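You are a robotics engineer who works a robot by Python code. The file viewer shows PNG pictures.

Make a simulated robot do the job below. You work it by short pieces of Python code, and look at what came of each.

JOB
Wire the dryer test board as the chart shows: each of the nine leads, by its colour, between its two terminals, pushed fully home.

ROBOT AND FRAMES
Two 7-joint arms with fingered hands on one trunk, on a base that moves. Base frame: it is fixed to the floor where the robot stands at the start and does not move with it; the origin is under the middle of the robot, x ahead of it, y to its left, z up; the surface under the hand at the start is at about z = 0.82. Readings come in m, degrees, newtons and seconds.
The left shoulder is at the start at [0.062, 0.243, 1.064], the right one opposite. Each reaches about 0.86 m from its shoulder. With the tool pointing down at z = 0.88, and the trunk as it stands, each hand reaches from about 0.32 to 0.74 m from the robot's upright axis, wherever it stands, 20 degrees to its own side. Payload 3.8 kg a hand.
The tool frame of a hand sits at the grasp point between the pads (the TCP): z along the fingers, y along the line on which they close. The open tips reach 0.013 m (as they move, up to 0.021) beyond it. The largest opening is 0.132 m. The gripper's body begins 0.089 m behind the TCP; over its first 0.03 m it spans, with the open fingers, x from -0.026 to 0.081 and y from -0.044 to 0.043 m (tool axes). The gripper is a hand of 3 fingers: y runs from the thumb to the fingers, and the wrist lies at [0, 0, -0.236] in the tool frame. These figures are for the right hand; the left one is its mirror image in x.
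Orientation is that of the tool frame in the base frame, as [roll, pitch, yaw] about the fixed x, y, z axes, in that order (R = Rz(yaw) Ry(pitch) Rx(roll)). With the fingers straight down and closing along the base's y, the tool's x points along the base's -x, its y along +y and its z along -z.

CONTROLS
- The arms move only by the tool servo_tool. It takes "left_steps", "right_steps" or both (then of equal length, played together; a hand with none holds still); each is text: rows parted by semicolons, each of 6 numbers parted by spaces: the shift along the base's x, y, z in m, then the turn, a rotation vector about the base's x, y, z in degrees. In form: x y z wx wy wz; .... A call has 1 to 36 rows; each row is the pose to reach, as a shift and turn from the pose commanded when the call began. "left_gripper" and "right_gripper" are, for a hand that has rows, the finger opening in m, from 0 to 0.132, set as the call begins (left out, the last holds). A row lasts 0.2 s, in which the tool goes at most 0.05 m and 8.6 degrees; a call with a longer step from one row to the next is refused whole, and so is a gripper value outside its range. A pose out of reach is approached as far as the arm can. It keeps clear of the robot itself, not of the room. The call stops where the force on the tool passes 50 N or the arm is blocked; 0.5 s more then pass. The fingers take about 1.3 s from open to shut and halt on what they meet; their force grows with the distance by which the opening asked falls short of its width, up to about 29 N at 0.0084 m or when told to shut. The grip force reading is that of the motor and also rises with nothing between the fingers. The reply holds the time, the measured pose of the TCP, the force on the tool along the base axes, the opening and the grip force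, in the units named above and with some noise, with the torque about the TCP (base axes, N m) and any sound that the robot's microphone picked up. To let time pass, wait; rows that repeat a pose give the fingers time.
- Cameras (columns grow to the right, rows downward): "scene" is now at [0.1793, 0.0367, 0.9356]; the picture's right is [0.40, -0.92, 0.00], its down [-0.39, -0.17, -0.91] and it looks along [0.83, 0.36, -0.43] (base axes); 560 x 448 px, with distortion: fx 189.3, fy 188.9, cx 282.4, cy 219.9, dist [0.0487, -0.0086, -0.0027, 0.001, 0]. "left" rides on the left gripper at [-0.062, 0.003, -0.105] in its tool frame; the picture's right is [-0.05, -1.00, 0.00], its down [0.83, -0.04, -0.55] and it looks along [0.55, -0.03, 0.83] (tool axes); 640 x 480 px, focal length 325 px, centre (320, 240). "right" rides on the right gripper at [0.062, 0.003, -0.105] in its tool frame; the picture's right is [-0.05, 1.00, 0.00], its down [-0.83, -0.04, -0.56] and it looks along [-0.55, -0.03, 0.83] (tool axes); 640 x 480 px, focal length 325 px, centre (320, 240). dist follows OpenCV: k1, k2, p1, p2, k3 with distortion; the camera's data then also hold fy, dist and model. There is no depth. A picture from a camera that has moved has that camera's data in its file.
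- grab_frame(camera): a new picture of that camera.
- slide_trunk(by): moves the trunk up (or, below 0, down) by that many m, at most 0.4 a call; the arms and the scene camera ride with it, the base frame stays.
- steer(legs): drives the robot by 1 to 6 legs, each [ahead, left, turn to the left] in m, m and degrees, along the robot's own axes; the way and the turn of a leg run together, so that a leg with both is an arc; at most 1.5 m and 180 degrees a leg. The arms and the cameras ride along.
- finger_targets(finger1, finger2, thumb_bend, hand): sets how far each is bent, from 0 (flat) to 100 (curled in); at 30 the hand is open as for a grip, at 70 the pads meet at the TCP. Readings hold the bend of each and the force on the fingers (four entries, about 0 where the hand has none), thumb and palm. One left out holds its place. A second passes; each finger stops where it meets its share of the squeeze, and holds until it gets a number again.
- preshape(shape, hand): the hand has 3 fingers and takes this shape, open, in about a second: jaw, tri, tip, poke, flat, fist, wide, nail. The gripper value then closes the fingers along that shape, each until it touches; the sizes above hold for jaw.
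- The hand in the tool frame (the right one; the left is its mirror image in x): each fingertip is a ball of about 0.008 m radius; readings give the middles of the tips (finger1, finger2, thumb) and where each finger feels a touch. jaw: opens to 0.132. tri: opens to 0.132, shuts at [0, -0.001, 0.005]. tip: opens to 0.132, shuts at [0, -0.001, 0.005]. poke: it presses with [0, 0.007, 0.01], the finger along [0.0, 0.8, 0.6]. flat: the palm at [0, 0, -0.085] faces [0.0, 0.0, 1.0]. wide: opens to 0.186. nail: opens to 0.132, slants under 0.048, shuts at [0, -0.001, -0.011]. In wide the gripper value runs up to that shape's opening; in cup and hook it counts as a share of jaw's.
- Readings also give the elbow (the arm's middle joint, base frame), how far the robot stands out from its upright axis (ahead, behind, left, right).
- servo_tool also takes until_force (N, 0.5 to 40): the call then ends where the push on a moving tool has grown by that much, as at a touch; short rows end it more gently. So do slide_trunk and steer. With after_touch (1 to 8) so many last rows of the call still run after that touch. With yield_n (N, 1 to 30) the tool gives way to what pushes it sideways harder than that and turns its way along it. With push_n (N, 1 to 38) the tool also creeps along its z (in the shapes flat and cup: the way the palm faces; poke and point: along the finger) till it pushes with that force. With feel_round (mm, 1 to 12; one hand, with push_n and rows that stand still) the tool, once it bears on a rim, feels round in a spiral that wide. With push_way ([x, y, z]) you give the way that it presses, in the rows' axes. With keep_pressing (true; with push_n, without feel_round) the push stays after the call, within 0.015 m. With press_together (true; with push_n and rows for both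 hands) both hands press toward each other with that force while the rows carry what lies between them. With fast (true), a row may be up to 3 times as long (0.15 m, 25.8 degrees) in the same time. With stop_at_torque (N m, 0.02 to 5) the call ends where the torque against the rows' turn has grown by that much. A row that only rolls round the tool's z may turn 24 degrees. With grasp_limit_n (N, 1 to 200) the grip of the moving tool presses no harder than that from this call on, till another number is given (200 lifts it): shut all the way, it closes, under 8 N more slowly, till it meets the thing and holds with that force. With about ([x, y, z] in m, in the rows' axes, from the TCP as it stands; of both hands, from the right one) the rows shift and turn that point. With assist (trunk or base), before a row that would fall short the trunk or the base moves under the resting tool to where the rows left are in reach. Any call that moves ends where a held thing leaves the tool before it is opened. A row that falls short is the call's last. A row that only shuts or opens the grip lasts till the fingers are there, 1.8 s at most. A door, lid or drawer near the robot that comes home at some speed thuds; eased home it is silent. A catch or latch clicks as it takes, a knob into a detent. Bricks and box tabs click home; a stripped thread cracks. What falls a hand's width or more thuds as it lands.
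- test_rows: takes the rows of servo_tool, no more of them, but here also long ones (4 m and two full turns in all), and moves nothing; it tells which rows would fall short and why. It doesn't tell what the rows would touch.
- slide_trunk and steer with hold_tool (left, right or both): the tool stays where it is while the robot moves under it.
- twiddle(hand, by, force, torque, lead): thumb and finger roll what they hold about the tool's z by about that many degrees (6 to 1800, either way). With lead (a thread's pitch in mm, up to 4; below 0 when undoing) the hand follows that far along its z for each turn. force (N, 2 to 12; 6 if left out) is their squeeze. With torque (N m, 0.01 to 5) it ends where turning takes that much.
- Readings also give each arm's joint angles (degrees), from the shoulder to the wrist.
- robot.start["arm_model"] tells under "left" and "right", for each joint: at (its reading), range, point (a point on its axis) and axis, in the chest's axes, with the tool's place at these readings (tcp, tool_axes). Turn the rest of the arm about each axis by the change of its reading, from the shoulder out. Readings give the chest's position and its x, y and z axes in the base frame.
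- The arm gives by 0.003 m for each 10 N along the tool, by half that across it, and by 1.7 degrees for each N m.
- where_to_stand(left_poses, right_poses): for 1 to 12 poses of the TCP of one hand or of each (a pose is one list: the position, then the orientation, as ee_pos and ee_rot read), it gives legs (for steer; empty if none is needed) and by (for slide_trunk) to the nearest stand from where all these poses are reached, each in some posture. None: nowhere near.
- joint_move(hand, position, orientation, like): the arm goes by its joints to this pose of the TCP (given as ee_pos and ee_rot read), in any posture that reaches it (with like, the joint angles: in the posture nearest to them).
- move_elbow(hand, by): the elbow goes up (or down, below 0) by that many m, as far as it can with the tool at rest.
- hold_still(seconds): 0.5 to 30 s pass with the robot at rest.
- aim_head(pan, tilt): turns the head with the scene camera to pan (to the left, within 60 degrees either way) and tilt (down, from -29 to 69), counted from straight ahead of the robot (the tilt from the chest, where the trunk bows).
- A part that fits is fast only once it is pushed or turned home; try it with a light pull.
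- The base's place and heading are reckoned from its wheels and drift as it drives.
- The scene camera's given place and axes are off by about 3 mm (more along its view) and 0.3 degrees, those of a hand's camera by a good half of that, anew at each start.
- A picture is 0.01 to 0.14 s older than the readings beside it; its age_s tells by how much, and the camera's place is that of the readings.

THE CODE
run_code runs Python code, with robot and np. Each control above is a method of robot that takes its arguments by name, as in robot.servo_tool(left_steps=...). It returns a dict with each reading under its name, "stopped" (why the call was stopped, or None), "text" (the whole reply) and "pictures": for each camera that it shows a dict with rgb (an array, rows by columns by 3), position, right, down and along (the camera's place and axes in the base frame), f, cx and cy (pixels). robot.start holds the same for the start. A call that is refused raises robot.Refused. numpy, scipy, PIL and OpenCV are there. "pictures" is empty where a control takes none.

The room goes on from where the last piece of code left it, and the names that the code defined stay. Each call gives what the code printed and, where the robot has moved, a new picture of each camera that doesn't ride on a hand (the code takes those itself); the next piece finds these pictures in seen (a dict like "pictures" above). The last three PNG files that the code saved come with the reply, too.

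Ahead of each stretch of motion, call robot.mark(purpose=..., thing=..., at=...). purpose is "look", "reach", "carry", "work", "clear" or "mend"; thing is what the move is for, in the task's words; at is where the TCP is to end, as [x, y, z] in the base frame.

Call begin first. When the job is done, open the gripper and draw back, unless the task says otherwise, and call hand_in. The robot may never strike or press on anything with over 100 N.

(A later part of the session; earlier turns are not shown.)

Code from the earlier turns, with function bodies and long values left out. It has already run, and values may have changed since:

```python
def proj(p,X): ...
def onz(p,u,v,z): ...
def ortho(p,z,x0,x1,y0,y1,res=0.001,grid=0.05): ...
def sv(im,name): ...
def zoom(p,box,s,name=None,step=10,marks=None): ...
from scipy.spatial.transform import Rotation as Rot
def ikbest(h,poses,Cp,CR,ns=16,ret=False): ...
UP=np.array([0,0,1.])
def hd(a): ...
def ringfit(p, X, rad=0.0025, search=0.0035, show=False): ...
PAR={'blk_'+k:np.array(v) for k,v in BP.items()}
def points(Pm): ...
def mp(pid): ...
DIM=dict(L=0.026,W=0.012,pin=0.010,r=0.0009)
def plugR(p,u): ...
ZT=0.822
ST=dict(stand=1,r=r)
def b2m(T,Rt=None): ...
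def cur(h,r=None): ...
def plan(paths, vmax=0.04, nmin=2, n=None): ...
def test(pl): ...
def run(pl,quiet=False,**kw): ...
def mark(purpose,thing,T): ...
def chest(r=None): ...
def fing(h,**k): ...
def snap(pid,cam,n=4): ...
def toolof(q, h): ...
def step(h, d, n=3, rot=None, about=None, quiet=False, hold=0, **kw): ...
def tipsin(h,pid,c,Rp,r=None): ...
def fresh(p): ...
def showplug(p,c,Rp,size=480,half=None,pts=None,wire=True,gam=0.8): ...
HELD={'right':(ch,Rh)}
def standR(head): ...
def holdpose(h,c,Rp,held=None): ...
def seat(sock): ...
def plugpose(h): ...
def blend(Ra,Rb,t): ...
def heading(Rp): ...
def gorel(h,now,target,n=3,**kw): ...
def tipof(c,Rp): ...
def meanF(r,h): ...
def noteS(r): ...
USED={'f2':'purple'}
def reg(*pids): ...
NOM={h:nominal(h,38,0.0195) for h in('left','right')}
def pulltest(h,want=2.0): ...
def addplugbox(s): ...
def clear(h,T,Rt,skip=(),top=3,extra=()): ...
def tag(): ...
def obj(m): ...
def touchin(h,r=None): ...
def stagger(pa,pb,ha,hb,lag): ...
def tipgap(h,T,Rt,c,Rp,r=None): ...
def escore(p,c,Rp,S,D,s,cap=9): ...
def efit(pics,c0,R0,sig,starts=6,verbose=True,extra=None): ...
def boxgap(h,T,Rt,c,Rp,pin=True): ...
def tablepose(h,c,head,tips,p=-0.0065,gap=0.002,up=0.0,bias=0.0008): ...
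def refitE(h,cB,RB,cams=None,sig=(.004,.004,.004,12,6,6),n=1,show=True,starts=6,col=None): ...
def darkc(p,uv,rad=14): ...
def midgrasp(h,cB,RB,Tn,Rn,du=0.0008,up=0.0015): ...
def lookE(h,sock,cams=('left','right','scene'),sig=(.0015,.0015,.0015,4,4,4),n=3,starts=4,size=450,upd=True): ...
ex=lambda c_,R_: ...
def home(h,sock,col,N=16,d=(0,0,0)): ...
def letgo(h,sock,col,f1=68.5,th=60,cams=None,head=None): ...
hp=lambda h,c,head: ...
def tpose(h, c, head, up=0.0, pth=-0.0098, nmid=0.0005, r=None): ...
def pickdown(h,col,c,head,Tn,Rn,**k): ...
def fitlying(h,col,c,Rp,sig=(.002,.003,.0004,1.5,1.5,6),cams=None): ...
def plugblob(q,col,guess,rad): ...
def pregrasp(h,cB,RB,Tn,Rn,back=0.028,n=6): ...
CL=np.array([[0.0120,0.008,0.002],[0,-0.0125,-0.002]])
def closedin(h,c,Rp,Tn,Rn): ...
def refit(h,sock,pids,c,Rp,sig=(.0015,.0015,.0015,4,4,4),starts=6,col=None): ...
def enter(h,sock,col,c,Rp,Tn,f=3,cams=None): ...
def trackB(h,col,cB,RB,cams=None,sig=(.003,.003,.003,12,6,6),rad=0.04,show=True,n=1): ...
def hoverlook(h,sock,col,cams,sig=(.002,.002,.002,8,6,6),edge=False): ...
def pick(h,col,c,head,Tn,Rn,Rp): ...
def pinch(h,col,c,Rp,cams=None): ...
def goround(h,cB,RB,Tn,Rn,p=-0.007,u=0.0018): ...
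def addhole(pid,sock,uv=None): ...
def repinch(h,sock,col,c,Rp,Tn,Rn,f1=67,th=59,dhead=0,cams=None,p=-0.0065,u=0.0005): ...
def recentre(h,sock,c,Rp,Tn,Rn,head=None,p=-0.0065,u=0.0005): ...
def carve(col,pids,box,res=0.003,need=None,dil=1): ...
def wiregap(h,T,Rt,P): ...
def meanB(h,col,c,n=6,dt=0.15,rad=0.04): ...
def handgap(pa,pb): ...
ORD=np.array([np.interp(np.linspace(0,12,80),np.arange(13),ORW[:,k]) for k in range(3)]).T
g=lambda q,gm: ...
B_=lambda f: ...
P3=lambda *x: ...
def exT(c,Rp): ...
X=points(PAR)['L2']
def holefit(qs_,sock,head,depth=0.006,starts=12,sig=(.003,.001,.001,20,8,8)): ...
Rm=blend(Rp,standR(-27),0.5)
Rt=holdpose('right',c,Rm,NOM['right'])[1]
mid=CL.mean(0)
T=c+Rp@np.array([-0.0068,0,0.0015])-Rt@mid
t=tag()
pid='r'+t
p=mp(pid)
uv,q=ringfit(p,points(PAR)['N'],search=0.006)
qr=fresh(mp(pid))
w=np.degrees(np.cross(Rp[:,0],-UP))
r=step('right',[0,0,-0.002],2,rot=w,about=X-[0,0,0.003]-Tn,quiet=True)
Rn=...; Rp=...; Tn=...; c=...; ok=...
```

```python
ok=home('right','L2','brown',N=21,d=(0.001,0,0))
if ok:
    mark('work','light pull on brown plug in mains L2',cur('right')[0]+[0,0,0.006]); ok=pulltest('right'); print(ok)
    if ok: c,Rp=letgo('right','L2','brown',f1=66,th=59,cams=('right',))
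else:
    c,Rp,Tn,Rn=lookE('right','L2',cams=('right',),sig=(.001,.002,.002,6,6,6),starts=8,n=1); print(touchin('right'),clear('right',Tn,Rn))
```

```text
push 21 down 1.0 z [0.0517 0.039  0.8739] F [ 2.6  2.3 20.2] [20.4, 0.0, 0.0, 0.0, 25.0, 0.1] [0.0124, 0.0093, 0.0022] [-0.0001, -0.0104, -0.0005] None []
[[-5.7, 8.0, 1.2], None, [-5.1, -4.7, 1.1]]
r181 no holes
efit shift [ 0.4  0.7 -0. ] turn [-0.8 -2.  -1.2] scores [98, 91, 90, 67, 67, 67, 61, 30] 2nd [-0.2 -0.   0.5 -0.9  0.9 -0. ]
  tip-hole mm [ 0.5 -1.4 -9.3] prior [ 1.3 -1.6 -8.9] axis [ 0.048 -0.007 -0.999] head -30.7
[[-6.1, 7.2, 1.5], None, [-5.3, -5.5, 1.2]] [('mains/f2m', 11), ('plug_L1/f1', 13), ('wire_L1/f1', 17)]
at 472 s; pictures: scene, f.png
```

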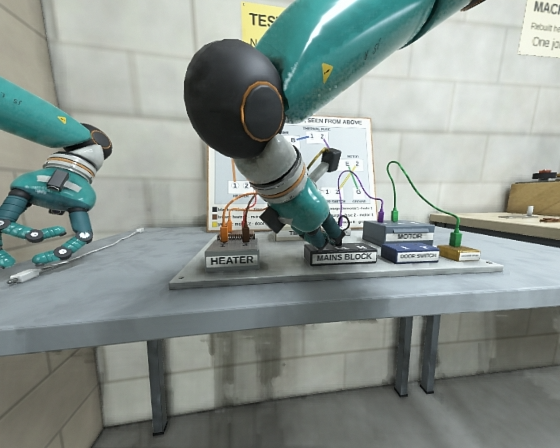

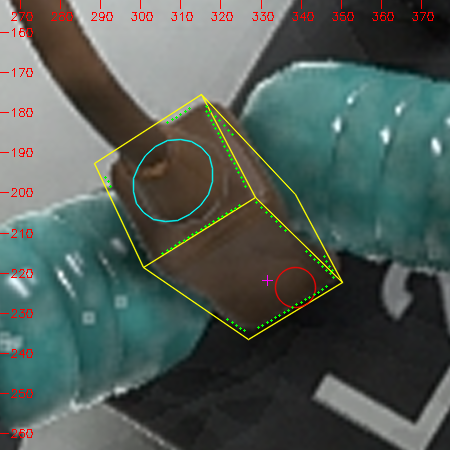

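```python
pid='r181'; p=mp(pid); uv,q=ringfit(p,points(PAR)['N'],search=0.006); print(uv,q,proj(p,points(PAR)['N'])); addhole(pid,'N',uv=tuple(uv)); qr=fresh(mp(pid)); Tn,Rn=toolof(qr,'right'); print(Tn,cur('right')[0])
tch=np.array([ST['r']['right_touch'][k] for k in(0,2)]); print('touch-hole mm',((tch@Rn.T+Tn-X)*1e3).round(1))
snap('s181','scene',8); qs=fresh(mp('s181'))
sv(np.hstack([zoom(g(qr,0.7),(240,30,560,290),2.3,step=20,marks=[uv,proj(qr,X),proj(qr,points(PAR)['L1'])]),zoom(g(qs,0.6),(295,215,355,264),598/49,marks=[proj(qs,X),proj(qs,points(PAR)['L1'])])]),'a.png')
```

```text
[423.37603852  69.99533836] 0.5168638825416565 [421.01624172  73.42476295]
[0.05187256 0.04052197 0.87311179] [0.05166033 0.0389656  0.8739    ]
touch-hole mm [[-5.4 -5.5 18.8]
 [ 1.3  5.3 18.3]]
at 472 s; pictures: a.png
```

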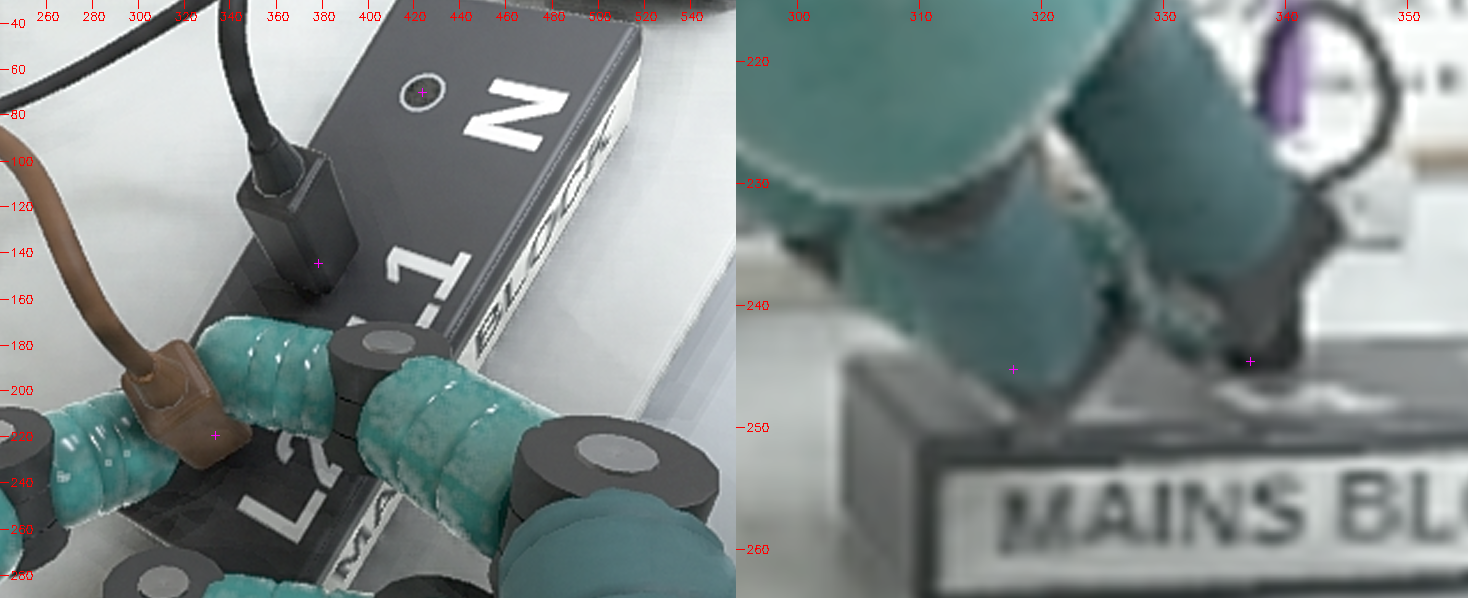

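```python
T9,R9=toolof(fresh(mp('r179')),'right'); print(((np.array([[0.0092,0.0018,0.0006],[0.0047,-0.0092,-0.0011]])@R9.T+T9-X)*1e3).round(1))
c,Rp=efit([qr],seat('L2'),standR(-31),(.003,.0015,.0015,8,4,4),starts=14); print(((tipof(c,Rp)-X)*1e3).round(1),Rp[:,0].round(3),heading(Rp)); HELD['right']=(Rn.T@(c-Tn),Rn.T@Rp); print(touchin('right'))
mark('work','light pull on brown plug in mains L2',cur('right')[0]+[0,0,0.006]); ok=pulltest('right'); print(ok)
t=tag(); pid='r'+t; snap(pid,'right',3); p=mp(pid); uv,q=ringfit(p,points(PAR)['N'],search=0.006); addhole(pid,'N',uv=tuple(uv)); qr=fresh(mp(pid)); Tn,Rn=toolof(qr,'right')
tch=np.array([ST['r']['right_touch'][k] for k in(0,2)]); print('touch-hole mm',((tch@Rn.T+Tn-X)*1e3).round(1))
c,Rp=efit([qr],seat('L2'),standR(-31),(.003,.0015,.0015,8,4,4),starts=14); print(((tipof(c,Rp)-X)*1e3).round(1),Rp[:,0].round(3),heading(Rp)); sv(showplug(qr,c,Rp,600,half=50,pts=[X],gam=0.6),'f.png')
```

```text
[[-1.3 -3.3 24.1]
 [ 5.3  6.7 25. ]]
efit shift [ 0.7 -0.  -0.3] turn [-0.6  2.2 -1.2] scores [99, 98, 98, 98, 95, 95, 91, 90, 88, 84, 77, 71, 71, 59] 2nd [ 1.2 -0.2 -0.6  0.1 -0.1  0.1]
[  1.2  -0.2 -10.7] [ 0.043 -0.002 -0.999] -30.394482154025827
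[[-7.0, 7.3, 2.0], None, [-6.2, -5.4, 1.6]]
pull [np.float64(20.2), (np.float64(12.0), np.float64(0.1), []), (np.float64(1.9), np.float64(-0.3), []), (np.float64(1.6), np.float64(-1.0), []), (np.float64(1.2), np.float64(-3.4), [])] rose 2.8
True
touch-hole mm [[-5.7 -7.4 20.7]
 [ 1.3  3.  20.7]]
efit shift [-4.5  1.5  0.9] turn [-1.9 -2.4  3.7] scores [86, 83, 82, 81, 80, 80, 64, 60, 53, 50, 49, 47, 38, 19] 2nd [ 2.1 -0.6 -1.2 -0.2 -0.6 -0.5]
[-3.1 -1.6 -5.5] [-0.069 -0.035 -0.997] -29.21977111326583
at 475 s; pictures: scene, f.png
```

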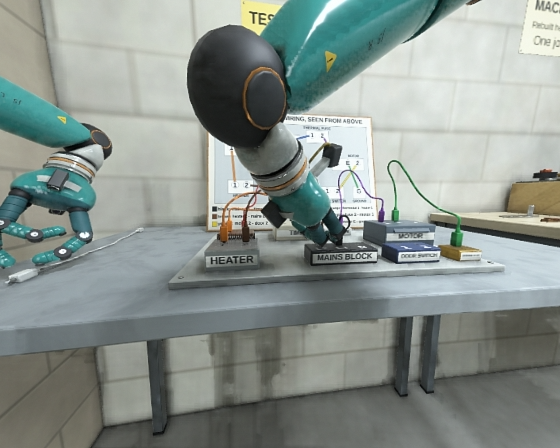

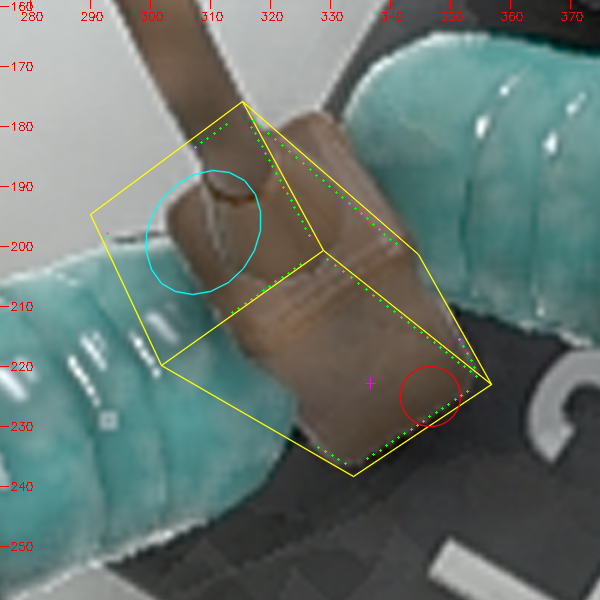

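```python
print(meanF(ST['r'],'right').round(1))
mark('clear','brown plug in mains L2',cur('right')[0]+[-0.05,0,0.05])
r=fing('right',finger1=66,thumb_bend=59); USED['L2']='brown'; addplugbox('L2')
t=tag(); pid='r'+t; snap(pid,'right',3); p=mp(pid); uv,q=ringfit(p,points(PAR)['N'],search=0.006); addhole(pid,'N',uv=tuple(uv)); qr=fresh(mp(pid)); Tn,Rn=toolof(qr,'right')
c,Rp=efit([qr],seat('L2'),standR(-28),(.003,.002,.002,12,4,4),starts=14); print(((tipof(c,Rp)-X)*1e3).round(1),Rp[:,0].round(3),heading(Rp),tipsin('right',pid,c,Rp).tolist())
c1_,R1_=efit([qr],seat('L1'),standR(-20),(.003,.002,.002,25,4,4),starts=10); print('L1',((tipof(c1_,R1_)-points(PAR)['L1'])*1e3).round(1),R1_[:,0].round(3),heading(R1_))
sv(np.hstack([showplug(qr,c,Rp,600,half=50,pts=[X],gam=0.6),showplug(qr,c1_,R1_,600,half=50,pts=[points(PAR)['L1']],gam=0.6)]),'f.png')
```

```text
[ 6.3  6.6 -3.4]
t 476.3 stopped: None {}
  right map [0.0505 0.0359 0.881 ] z [ 0.63 -0.49 -0.6 ] F [0.4 0.5 0. ] gap 0.0236 grip 0.0 bend [66.0, 100.0, 59.0] ff [0.0, 0.0, 0.0, 0.1, 0.0, 0.0]
     tips [[0.0126, 0.0146, 0.0043], [-0.0121, -0.0214, -0.0427], [-0.0003, -0.0215, -0.001]] q [139.8, 37.2, -111.0, 122.5, -110.6, 99.2, 87.3] {}
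efit shift [-3.4  1.6  0.3] turn [ 1.2 -0.5 -0.9] scores [189, 186, 186, 186, 183, 183, 180, 176, 160, 152, 113, 99, 74, 59] 2nd [ 0.5 -0.1 -0.3  0.1 -0.   0. ]
[-1.  -0.9 -6.6] [ 0.     0.017 -1.   ] -29.225203771384063 [[-7.2, 18.7, 1.0], [-29.6, -30.4, 35.6], [-13.3, -19.3, -3.0]]
efit shift [-1.6 -0.4  0.9] turn [-13.6   1.8   1.6] scores [173, 173, 173, 172, 170, 169, 169, 169, 164, 152] 2nd [ 0.3  0.1 -0.2  0.1 -0.  -0. ]
L1 [-0.2 -0.1 -8.4] [ 0.024 -0.033 -0.999] -6.362872279870365
at 476 s; pictures: scene, f.png
```

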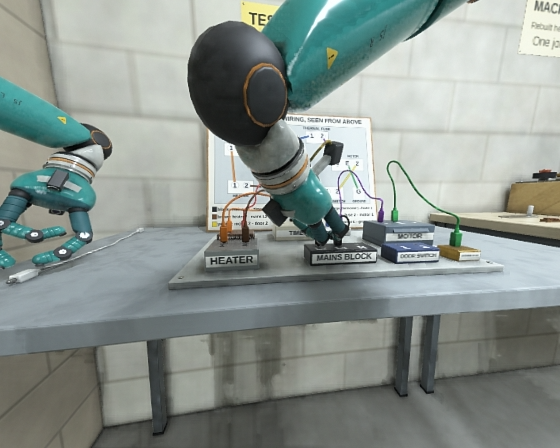

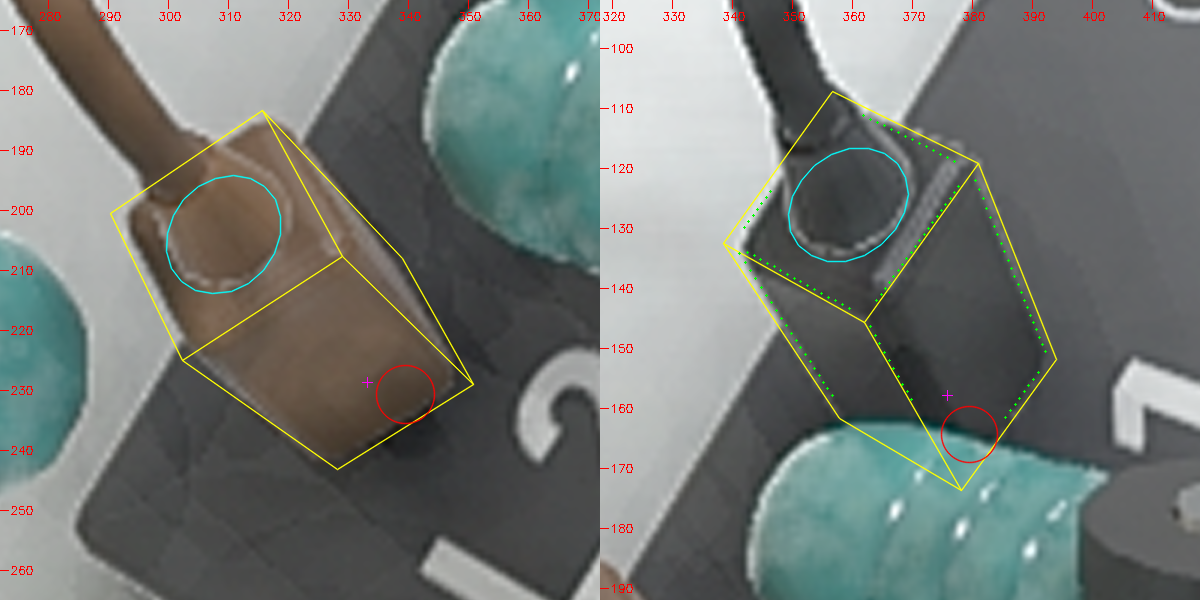

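```python
P=points(PAR)
for s_,obs in(('L1',(359.3,124.6)),('L2',(309.7,202.5))):
    top=P[s_]+[0,0,DIM['L']]; u0=proj(qr,top); J=np.array([proj(qr,top+np.array(d)*1e-3)-u0 for d in np.eye(3)]); print(s_,'pred',u0.round(1),'obs-pred',(np.array(obs)-u0).round(1),'px per mm a,l,z',J.round(2).tolist())
sv(zoom(g(qr,0.6),(275,60,455,260),5,marks=[proj(qr,P[s_]+[0,0,z_]) for s_ in('L1','L2') for z_ in(0,DIM['L'],DIM['L']+0.008)]+[proj(qr,P['N'])]),'a.png')
```

```text
L1 pred [359.6 125. ] obs-pred [-0.3 -0.4] px per mm a,l,z [[-2.24, -0.8], [-1.41, 2.34], [-0.77, -1.54]]
L2 pred [308.7 209.5] obs-pred [ 1. -7.] px per mm a,l,z [[-2.05, -1.13], [-1.42, 2.35], [-1.15, -0.9]]
at 476 s; pictures: a.png
```

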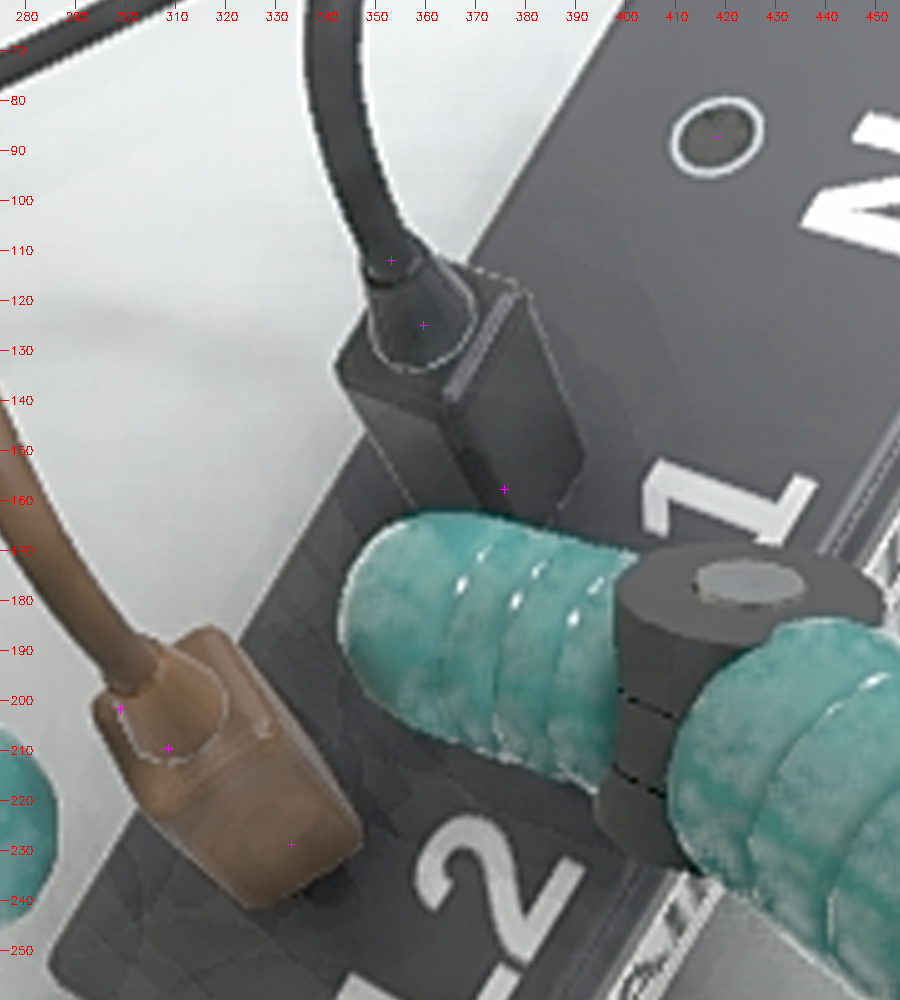

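```python
zt=P['L2'][2]; q72=fresh(mp('r172'))
o1=ortho(g(q72,0.6),zt,0.02,0.08,-0.065,0.065,res=0.00013,grid=0.01); o2=ortho(g(qr,0.6),zt,0.02,0.08,-0.065,0.065,res=0.00013,grid=0.01)
sv(np.vstack([o1,o2]),'a.png')
```

```text
at 476 s; pictures: a.png
```

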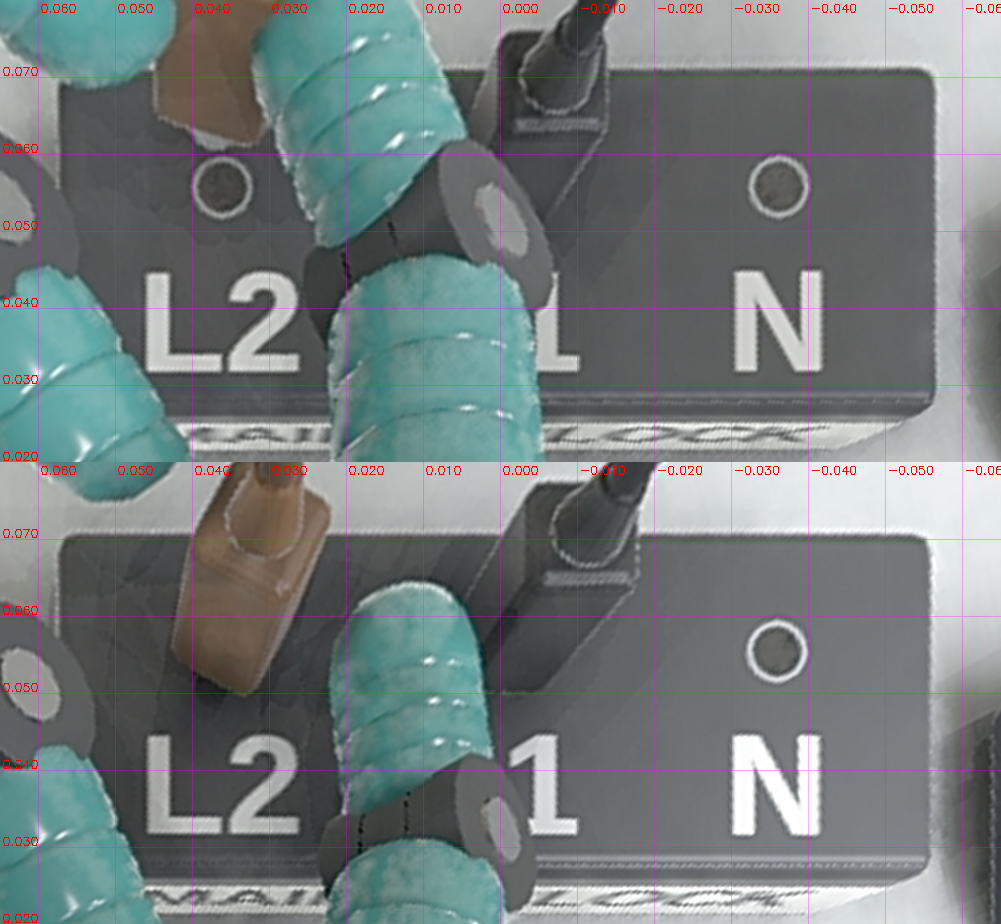

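```python
c=seat('L2')+[0,-0.001,0.001]; Rp=standR(-29)
Rt=holdpose('right',c,Rp,NOM['right'])[1]; T=c+Rp@np.array([-0.0068,0,0.001])-Rt@CL.mean(0)
mark('work','press brown plug home in mains L2',T)
r=gorel('right',(Tn,Rn),(T,Rt),2,quiet=True,hold=1); print(r['stopped'],meanF(r,'right').round(1),noteS(r))
r=fing('right',finger1=81,thumb_bend=64.5)
HELD['right']=(Rt.T@(c-T),Rt.T@Rp); print(touchin('right'))
t=tag(); pid='r'+t; snap(pid,'right',3); p=mp(pid); uv,q=ringfit(p,points(PAR)['N'],search=0.006); addhole(pid,'N',uv=tuple(uv)); qr=fresh(mp(pid)); Tn,Rn=toolof(qr,'right'); qA=qr
tch=np.array([ST['r']['right_touch'][k] for k in(0,2)]); print('touch-hole mm',((tch@Rn.T+Tn-X)*1e3).round(1))
sv(ortho(g(qr,0.6),zt,0.02,0.08,-0.02,0.065,res=0.00013,grid=0.01),'a.png')
```

```text
move mm [ 1.1  0.9 -6.3] turn [-1.1  1.2 -0.7]
None [ 0.3  0.2 -0.9] []
t 478.2 stopped: None {}
  right map [0.0523 0.0384 0.8736] z [ 0.61 -0.51 -0.61] F [1.4 1.  0.2] gap 0.0082 grip 14.4 bend [72.0, 100.0, 64.0] ff [13.6, 0.0, 0.0, 0.0, 15.5, 0.1]
     tips [[0.0122, 0.0066, 0.0006], [-0.0121, -0.0214, -0.0427], [0.0007, -0.0145, -0.0011]] q [139.0, 36.2, -111.0, 120.5, -109.6, 99.2, 86.0] {'right_touch': [[0.0089, 0.0023, 0.0006], None, [0.0027, -0.0078, 0.0]]}
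[[-7.1, 5.4, 1.0], None, [-6.2, -6.4, 0.3]]
touch-hole mm [[-3.1 -5.  20.3]
 [ 3.3  5.  19.4]]
at 478 s; pictures: scene, a.png
```

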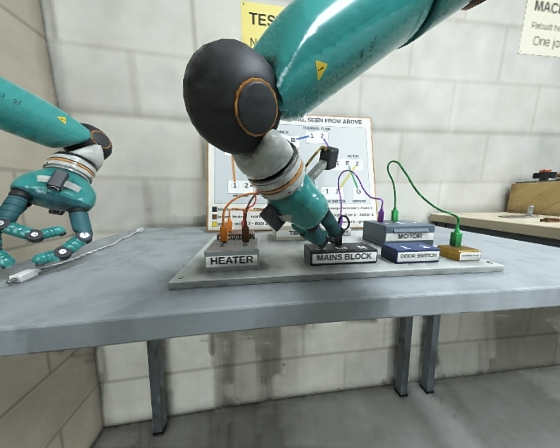

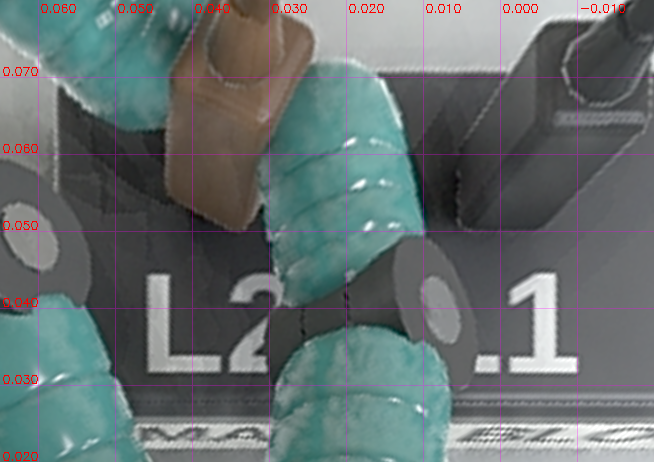

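```python
def orthoN(h='right',ref='N',box=(0.04,0.08,0.0,0.06),res=0.0001):
    t=tag(); pid=h[0]+t; snap(pid,h,3); p=mp(pid); uv,q=ringfit(p,points(PAR)[ref],search=0.006); addhole(pid,ref,uv=tuple(uv)); qr=fresh(mp(pid)); Tn,Rn=toolof(qr,h)
    if ST['r'].get(h+'_touch') and ST['r'][h+'_touch'][0] is not None and ST['r'][h+'_touch'][2] is not None:
        tch=np.array([ST['r'][h+'_touch'][k] for k in(0,2)]); print('touch-hole mm',((tch@Rn.T+Tn-X)*1e3).round(1).tolist())
    return qr
ok=home('right','L2','brown',N=19,d=(-0.0005,-0.0008,0)); print('snap',ok)
qB=orthoN()
bx=(0.028,0.08,0.015,0.06)
sv(np.hstack([ortho(g(q,0.6),zt,*bx,res=0.0001,grid=0.005) for q in(qA,qB)]),'a.png')
```

```text
push 19 down 6.9 z [0.0501 0.0374 0.8667] F [ 1.9 -1.4 15.2] [20.9, 0.1, 0.0, 0.1, 19.9, 0.2] [0.0125, 0.0038, 0.0004] [0.0004, -0.0147, -0.0028] None ['heard: snap']
[[-8.9, 3.4, 1.8], None, [-8.2, -8.6, 0.7]]
snap True
touch-hole mm [[-3.3, -3.9, 15.5], [3.5, 6.1, 14.8]]
at 480 s; pictures: scene, a.png
```

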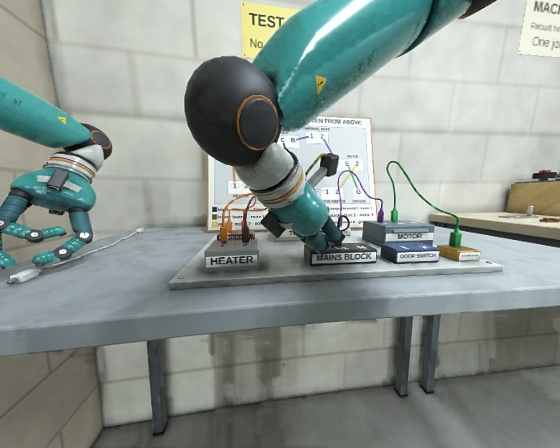

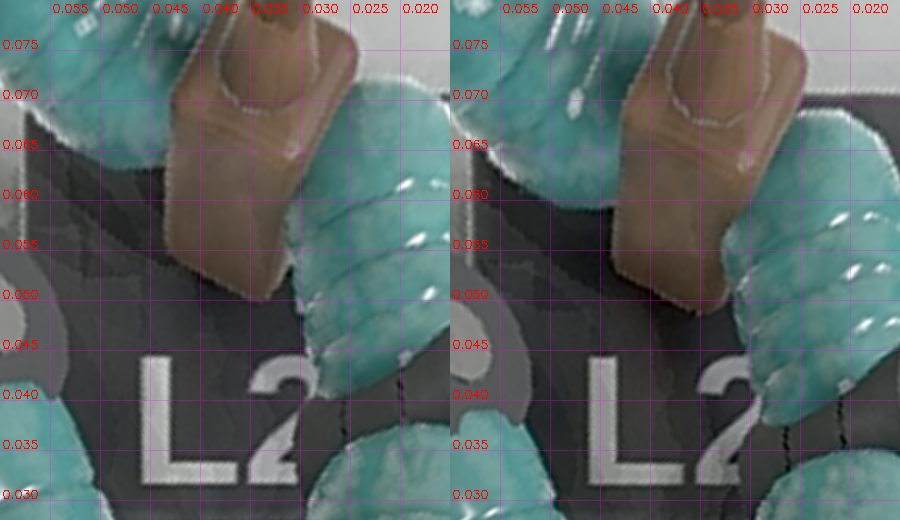

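```python
def pulltest(h,want=2.0,back=(0,0)):
    F3=meanF(ST['r'],h); F=F3[2]; z1=cur(h)[0][2]; log=[F3.round(1).tolist()]
    for k in range(4):
        dz=np.clip((F+want+0.3)*(0.00068 if k==0 else 0.0008),0.0012,0.012); lat=np.array(back) if k==0 else np.clip(F3[:2]*0.0003,-0.001,0.001)*(np.abs(F3[:2])>1.2)
        r=step(h,[lat[0],lat[1],dz],3 if k==0 else 1,hold=2,quiet=True); F3=meanF(r,h); F=F3[2]; log.append((round(dz*1e3,1),F3.round(1).tolist(),noteS(r)))
        if F<-want+0.7 or noteS(r): break
    print('pull',log,'rose',round((cur(h)[0][2]-z1)*1e3,1)); return F<-want+0.7 and not noteS(r)
mark('work','light pull on brown plug in mains L2',cur('right')[0]+[0,0,0.006]); ok=pulltest('right',back=(0.001,0.0012)); print(ok)
if ok:
    mark('clear','brown plug in mains L2',cur('right')[0]+[-0.05,0,0.05]); r=fing('right',finger1=66,thumb_bend=59)
    qC=orthoN(); sv(np.hstack([ortho(g(q,0.6),zt,*bx,res=0.0001,grid=0.005) for q in(qA,qB,qC)]),'a.png')
    for s_ in('L1','L2'):
        c1_,R1_=efit([qC],seat(s_),standR(-6 if s_=='L1' else -29),(.003,.002,.002,8,4,4),starts=8); print(s_,((tipof(c1_,R1_)-points(PAR)[s_])*1e3).round(1),R1_[:,0].round(3),heading(R1_))
```

```text
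pull [[1.9, -1.4, 15.2], (np.float64(11.9), [2.3, 0.4, 0.0], []), (np.float64(1.8), [0.7, 0.5, -0.6], []), (np.float64(1.4), [1.0, 0.2, -3.4], [])] rose 5.5
True
t 485.1 stopped: None {}
  right map [0.0531 0.0385 0.8738] z [ 0.61 -0.51 -0.61] F [-0.9  0.1  0.1] gap 0.0224 grip 0.1 bend [66.0, 100.0, 60.0] ff [0.1, 0.0, 0.0, 0.0, 0.0, 0.1]
     tips [[0.0114, 0.0147, 0.0055], [-0.0121, -0.0214, -0.0427], [-0.0003, -0.02, -0.0002]] q [138.6, 36.2, -110.8, 120.2, -109.8, 99.4, 85.7] {}
efit shift [ 1.3  0.7 -0.9] turn [-11.9  -3.5  -1.3] scores [190, 184, 183, 183, 180, 172, 172, 171] 2nd [-1.7 -0.9  1.2  0.4  1.3  1.3]
L1 [ -0.6  -0.2 -11.3] [-0.061  0.023 -0.998] 6.003918354167061
efit shift [-1.4  1.3  0.1] turn [-2.2 -0.4  1.3] scores [188, 187, 185, 153, 126, 126, 125, 123] 2nd [-0.5  0.1  0.3  0.6 -0.1 -0.2]
L2 [-1.1 -1.4 -8.5] [-0.017 -0.017 -1.   ] -26.758319698488513
at 485 s; pictures: scene, a.png
```

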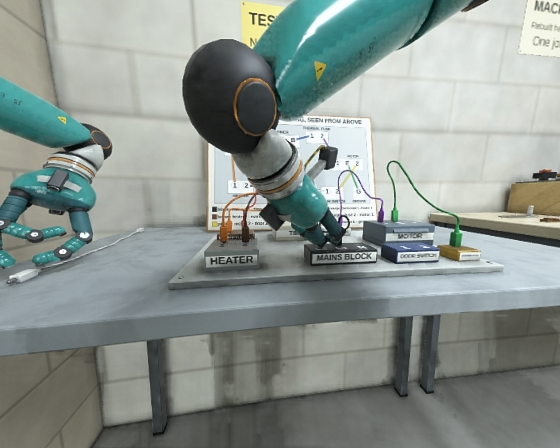

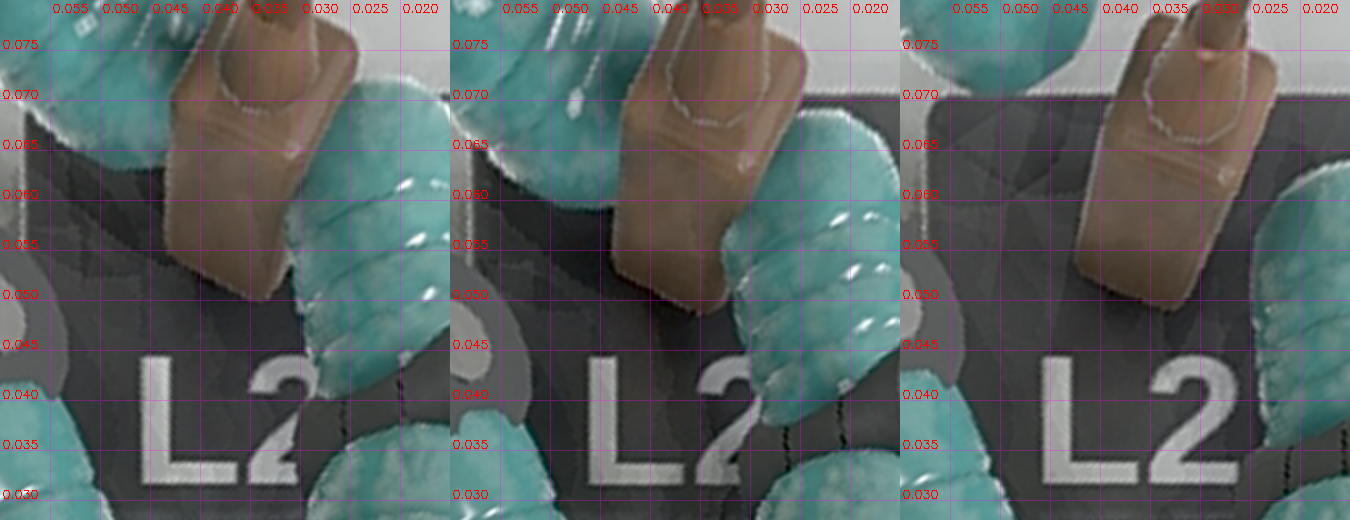

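```python
t=tag(); snap('l'+t,'left',4); snap('s'+t,'scene',4); ql,qs=reg('l'+t,'s'+t)
g0=onz(ql,345,173,ZT+0.0053); print(g0, 'far', onz(fresh(mp('r168')),138,77,ZT+0.005))
cw,Rw=efit([ql],np.r_[g0[:2],ZT+0.0053],plugR(hd(187),UP),(.004,.004,.0003,1,1,8),starts=12); hw=np.degrees(np.arctan2(Rw[1,0],Rw[0,0]))%360; print(tipsin('left','l'+t,cw,Rw),cw,hw)
sv(np.hstack([showplug(ql,cw,Rw,600,half=70,gam=1.3),showplug(qs,cw,Rw,600,half=30)]),'c.png'); Tn,Rn=toolof(ql,'left'); print(ST['r']['left_fingertips'],ST['r']['left_bend'])
```

```text
l187 no holes
s187 no holes
[0.06303429 0.47401904 0.8273    ] far [0.424418   0.52442551 0.827     ]
efit shift [-2.2 -0.6 -0. ] turn [-0.   0.6  4.8] scores [177, 176, 176, 176, 176, 176, 176, 176, 175, 175, 175, 174] 2nd [-0. -0.  0. -0. -0.  0.]
[[ -3.8 -17.4  20.3]
 [-23.9  29.9  59.4]
 [ -6.9  16.9  19.5]] [0.06519043 0.47487266 0.82727555] 191.79444195686617
[[-0.0121, 0.0118, 0.0055], [0.0119, -0.0223, -0.0438], [-0.0001, -0.02, -0.0002]] [68.0, 100.0, 60.0]
at 485 s; pictures: c.png
```

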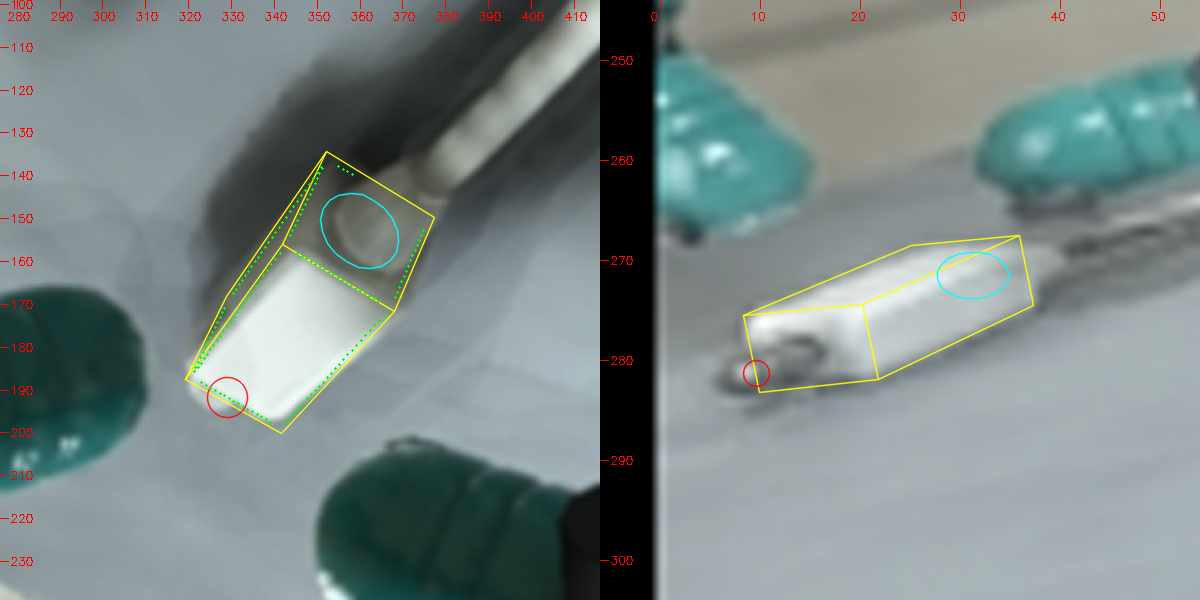

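```python
hw=189.5; Rw=plugR(hd(hw),UP)
cw,Rw,Tn,Rn=pick('left','white',cw,hw,Tn,Rn,Rw)
if meanF(ST['r'],'left')[2]<3.5: cw,Rw,Tn,Rn=pinch('left','white',cw,Rw,('left','scene'))
```

```text
move [  0.1  -1.2 -17.2] [0.  0.  2.5]
stopped in row 9 (left hand): the force on the tool changed by as much as was asked; the commanded pose now lies on the row's line, as far along as the tool got [0.0667 0.4751 0.8352] [0.8 0.6 1.9] [0.0, 0.0, 0.0, 0.0, 1.9, 0.0] [[-0.0121, 0.0118, 0.0055], [0.0119, -0.0223, -0.0438], [0.0006, -0.0198, -0.0004]]
nudge [0.0666 0.475  0.835 ] [0.8 0.1 2.7] [2.9, 0.0, 0.1, 0.1, 0.0, 0.0]
l188 no holes
efit shift [-1.1 -0.2  0.3] turn [-2.2 -0.6 -2.5] scores [194, 186, 186, 186, 185] 2nd [-0.1 -0.2  0.2 -0.1  0.  -0.5]
[[-1.4, -15.7, 2.8], [-25.3, 26.9, 42.7], [-8.1, 16.2, 4.7]] [0.0663 0.4753 0.8276] -173.0
t 489.9 stopped: None {}
  left map [0.0666 0.475  0.8349] z [-0.59 -0.01 -0.81] F [-0.5 -0.9  3. ] gap 0.0096 grip 10.6 bend [72.0, 100.0, 61.0] ff [12.0, 0.1, 0.1, 0.0, 9.2, 0.1]
     tips [[-0.0132, 0.006, 0.0018], [0.0119, -0.0223, -0.0438], [-0.0006, -0.0144, -0.0044]] q [117.0, 59.7, -104.3, 58.2, -55.3, 106.4, -33.6] {'left_touch': [[-0.01, 0.0017, 0.0024], None, [-0.0038, -0.0093, 0.0004]]}
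l189 no holes
s189 no holes
efit shift [ 0.4  1.9 -0.4] turn [2.2 0.4 2.9] scores [152, 150, 150, 148, 147] 2nd [ 0.6  0.1 -0.1 -0.6  0.  -0. ]
[[-6.8, -12.9, 2.8], [-24.6, 27.9, 41.9], [-8.2, 11.5, 6.8]] [0.0661 0.4733 0.8271] -170.1
[[-5.6, -7.7, 2.4], None, [-6.0, 5.0, 3.1]]
at 490 s; pictures: scene, c.png
```

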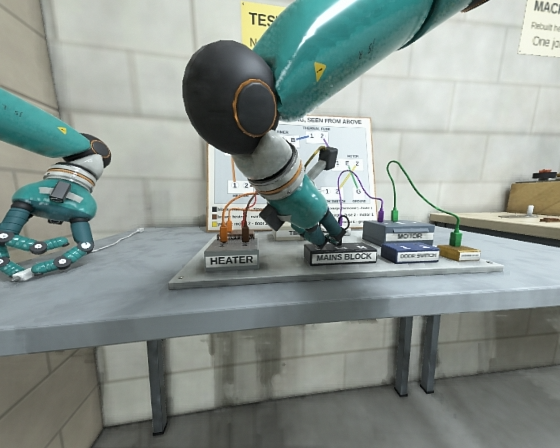

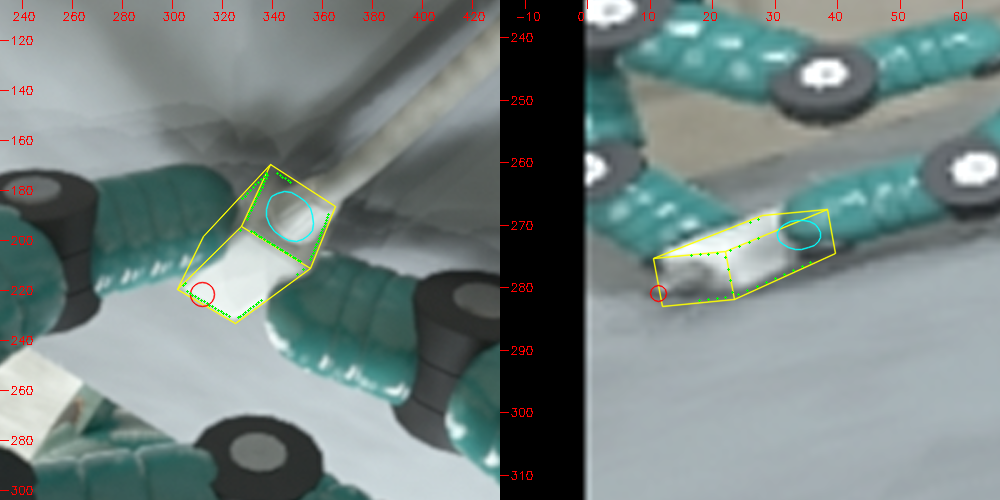

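```python
c0,R0=plugpose('left'); R1=standR(5)
W=[holdpose('left',c0+[0,0,0.018],R0),holdpose('left',[0.105,0.476,0.92],blend(R0,R1,.15)),holdpose('left',[0.15,0.468,1.03],blend(R0,R1,.55)),holdpose('left',[0.17,0.45,1.14],blend(R0,R1,.92)),holdpose('left',[0.11,0.41,1.24],standR(-12)),holdpose('left',[0.02,0.355,1.275],standR(-35))]
pL=plan({'left':W},vmax=0.026)['left']
Bx=np.array([0.02,0.355,1.275])+hd(-35)*0.052-[0,0,0.264]; waitR=hp('right',Bx-hd(66)*0.09,66); print(Bx,waitR[0])
TR,RR=cur('right')
# brown arch from right camera + scene
BR=np.array([[0.0554,0.036,z] for z in np.arange(0.885,0.95,0.005)]+[[0.0655,0.162,z] for z in np.arange(0.893,0.96,0.005)])
base=[(TR+np.r_[-hd(-29)[:2]*0.012,0.004],RR),hp('right',[0.03,0.052,0.905],-29)]
V={'a':base+[hp('right',[0.02,0.085,0.965],-25),hp('right',[0.03,0.16,1.01],-5),hp('right',[0.04,0.225,1.02],30),waitR],
   'b':base+[hp('right',[0.025,0.09,0.97],-25),hp('right',[0.045,0.18,1.02],-10),hp('right',[0.055,0.24,1.025],30),waitR]}
for k,W_ in V.items():
    p_=plan({'right':W_},vmax=0.033)['right']; print(k,len(p_),test({'right':p_}).split('\n')[0]); print([clear('right',*p,top=1)[0][1] for p in p_],[wiregap('right',*p,ORD)[0] for p in p_],[wiregap('right',*p,BR)[0] for p in p_])
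print(len(pL),test({'left':pL}).split('\n')[0])
for p in pL[::3]:
    Q,ok,marg,el=ikbest('left',[p],*chest(),ns=50,ret=True); m=ok&(Q[:,5]>0)&(Q[:,2]<0); print(p[0].round(2),el[m].max(0)[1].round(3) if m.any() else None,end='; ')
sv(zoom(mp('s189'),(190,150,400,290),5,step=20),'a.png')
```

```text
[0.06259591 0.32517403 1.011     ] [0.0244994  0.23843528 1.01221493]
a 18 every row is in reach
[-1, 15, 31, 56, 81, 85, 92, 98, 100, 103, 103, 104, 105, 104, 103, 100, 98, 97] [60, 56, 53, 59, 60, 64, 66, 72, 73, 76, 80, 82, 82, 82, 81, 80, 80, 79] [6, 18, 29, 40, 54, 55, 56, 62, 64, 68, 73, 74, 74, 75, 75, 74, 73, 71]
b 19 every row is in reach
[-1, 15, 30, 55, 80, 84, 91, 102, 104, 106, 107, 109, 109, 109, 107, 104, 101, 98, 97] [60, 56, 52, 55, 56, 59, 62, 72, 75, 80, 85, 86, 85, 84, 83, 81, 80, 79, 79] [7, 19, 28, 38, 51, 52, 53, 64, 69, 75, 77, 80, 81, 80, 79, 77, 74, 72, 71]
25 every row is in reach
[0.07 0.48 0.84] 0.537; [0.09 0.48 0.91] 0.541; [0.12 0.48 0.97] 0.571; [0.14 0.47 1.04] 0.608; [0.16 0.46 1.1 ] 0.629; [0.15 0.44 1.17] 0.635; [0.11 0.42 1.23] 0.643; [0.06 0.39 1.27] 0.652; [0.01 0.36 1.28] 0.654;
at 490 s; pictures: scene, a.png
```

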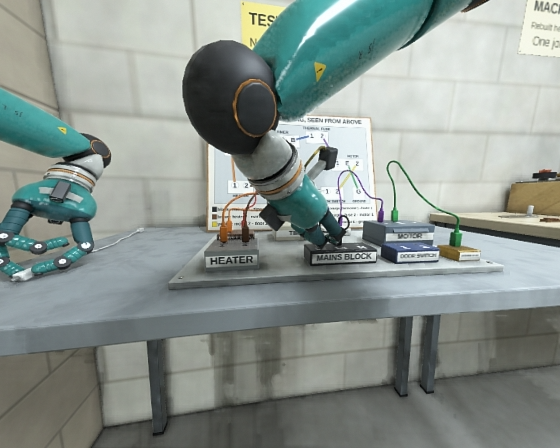

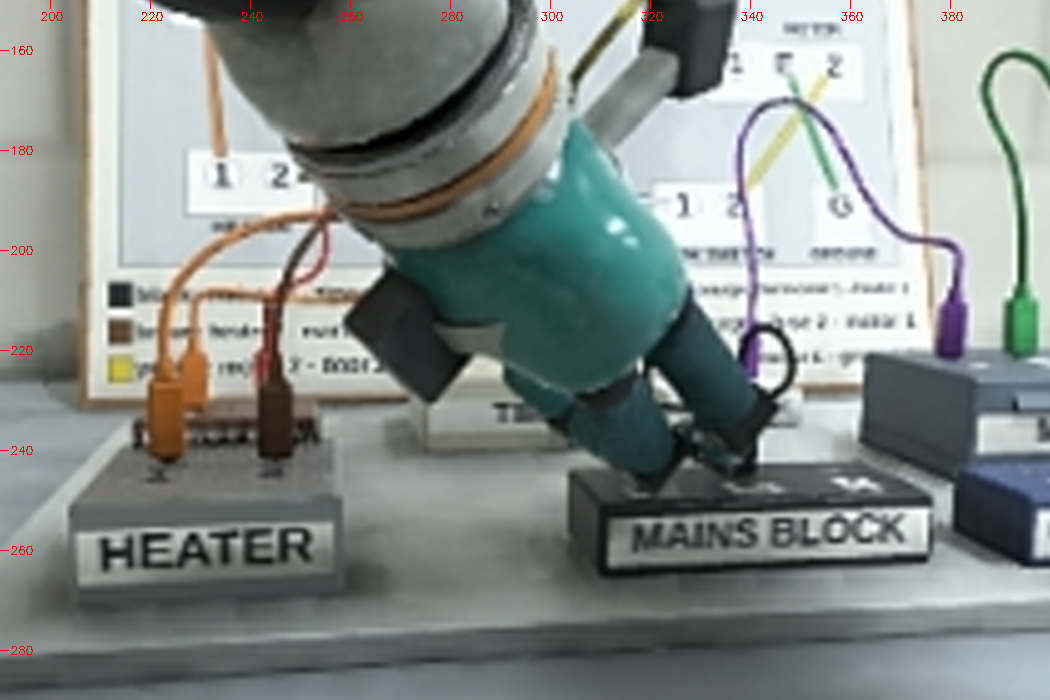

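```python
W[-2]=holdpose('left',[0.11,0.395,1.24],standR(-12)); W[-1]=holdpose('left',[0.02,0.335,1.275],standR(-35)); W[-3]=holdpose('left',[0.17,0.44,1.14],blend(R0,R1,.92))
pL=plan({'left':W},vmax=0.026)['left']
Bx=np.array([0.02,0.335,1.275])+hd(-35)*0.052-[0,0,0.264]; waitR=hp('right',Bx-hd(66)*0.09,66)
pR=plan({'right':base+[hp('right',[0.02,0.085,0.965],-25),hp('right',[0.03,0.155,1.01],-5),hp('right',[0.04,0.21,1.02],30),waitR]},vmax=0.03)['right']
pl=stagger(pL,pR,'left','right',2); tx=test(pl); print(len(pl['left']),tx)
if tx.startswith('every'):
    mark('carry','white lead',W[-1][0]); r=run(pl); print(b2m(np.array(r['left_elbow'])),r['stands out'])
    r=fing('right',finger1=65,thumb_bend=58)
    r=robot.hold_still(seconds=2.0); ST['r']=r
    t=tag(); snap('r'+t,'right',1); snap('s'+t,'scene',1); qr,qs=reg('r'+t,'s'+t)
    sv(np.hstack([zoom(qr,(160,0,480,240),2,step=20,marks=[proj(qr,Bx)]),zoom(qs,(100,100,220,190),480/90,step=10,marks=[proj(qs,Bx)])]),'a.png')
```

```text
25 every row is in reach
left fingertips at the last pose, as now bent (base frame): [[0.375, 0.597, 1.28], [0.322, 0.581, 1.299], [0.36, 0.577, 1.282]]
right fingertips at the last pose, as now bent (base frame): [[0.409, 0.466, 1.013], [0.351, 0.45, 1.036], [0.375, 0.482, 1.019]]
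t 495.6 stopped: None {"left joints allow a turn about the tool's z of": [140.0, -200.0], "right joints allow a turn about the tool's z of": [220.0, -200.0]}
  >> left joints allow a turn about the tool's z of: [140.0, -200.0]
  >> right joints allow a turn about the tool's z of: [220.0, -200.0]
  left map [0.0146 0.3413 1.2739] z [ 0.71 -0.39 -0.58] F [-0.2  0.3  0.2] gap 0.0079 grip 7.5 bend [72.0, 100.0, 62.0] ff [7.5, 0.1, 0.0, 0.0, 7.7, 0.0]
     tips [[-0.0114, 0.0049, 0.0006], [0.0119, -0.0223, -0.0438], [-0.0003, -0.0145, -0.0033]] q [151.0, 93.0, -61.4, 113.1, -73.6, 81.3, -28.4] {'left_touch': [[-0.0094, -0.0004, 0.0039], None, [-0.0048, -0.011, 0.0057]]}
  right map [0.026  0.2172 1.0111] z [ 0.45  0.65 -0.61] F [-0.1  0.6  0.3] gap 0.0223 grip 0.1 bend [66.0, 100.0, 60.0] ff [0.0, 0.0, 0.1, 0.0, 0.1, 0.0]
     tips [[0.0114, 0.0147, 0.0055], [-0.0121, -0.0214, -0.0427], [-0.0003, -0.02, -0.0002]] q [143.7, 64.1, -96.5, 128.9, -114.5, 36.2, -3.2] {}
   off target mm [ 0.9  0.4 -1.3] deg 0.2
   off target mm [ 1.5 -1.3 -1.1] deg 0.25
[-0.2378462   0.65098793  1.2278    ] [0.511, 0.28, 0.566, 0.45]
t 496.5 stopped: None {}
  right map [0.026  0.2172 1.0112] z [ 0.45  0.65 -0.61] F [-0.1 -0.2  0. ] gap 0.0258 grip 0.0 bend [65.0, 100.0, 58.0] ff [0.0, 0.1, 0.1, 0.0, 0.0, 0.0]
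     tips [[0.0121, 0.0158, 0.0052], [-0.0121, -0.0214, -0.0427], [-0.0009, -0.0237, -0.0013]] q [143.7, 64.1, -96.5, 128.9, -114.5, 36.2, -3.2] {}
r190 no holes
s190 no holes
at 499 s; pictures: scene, a.png
```

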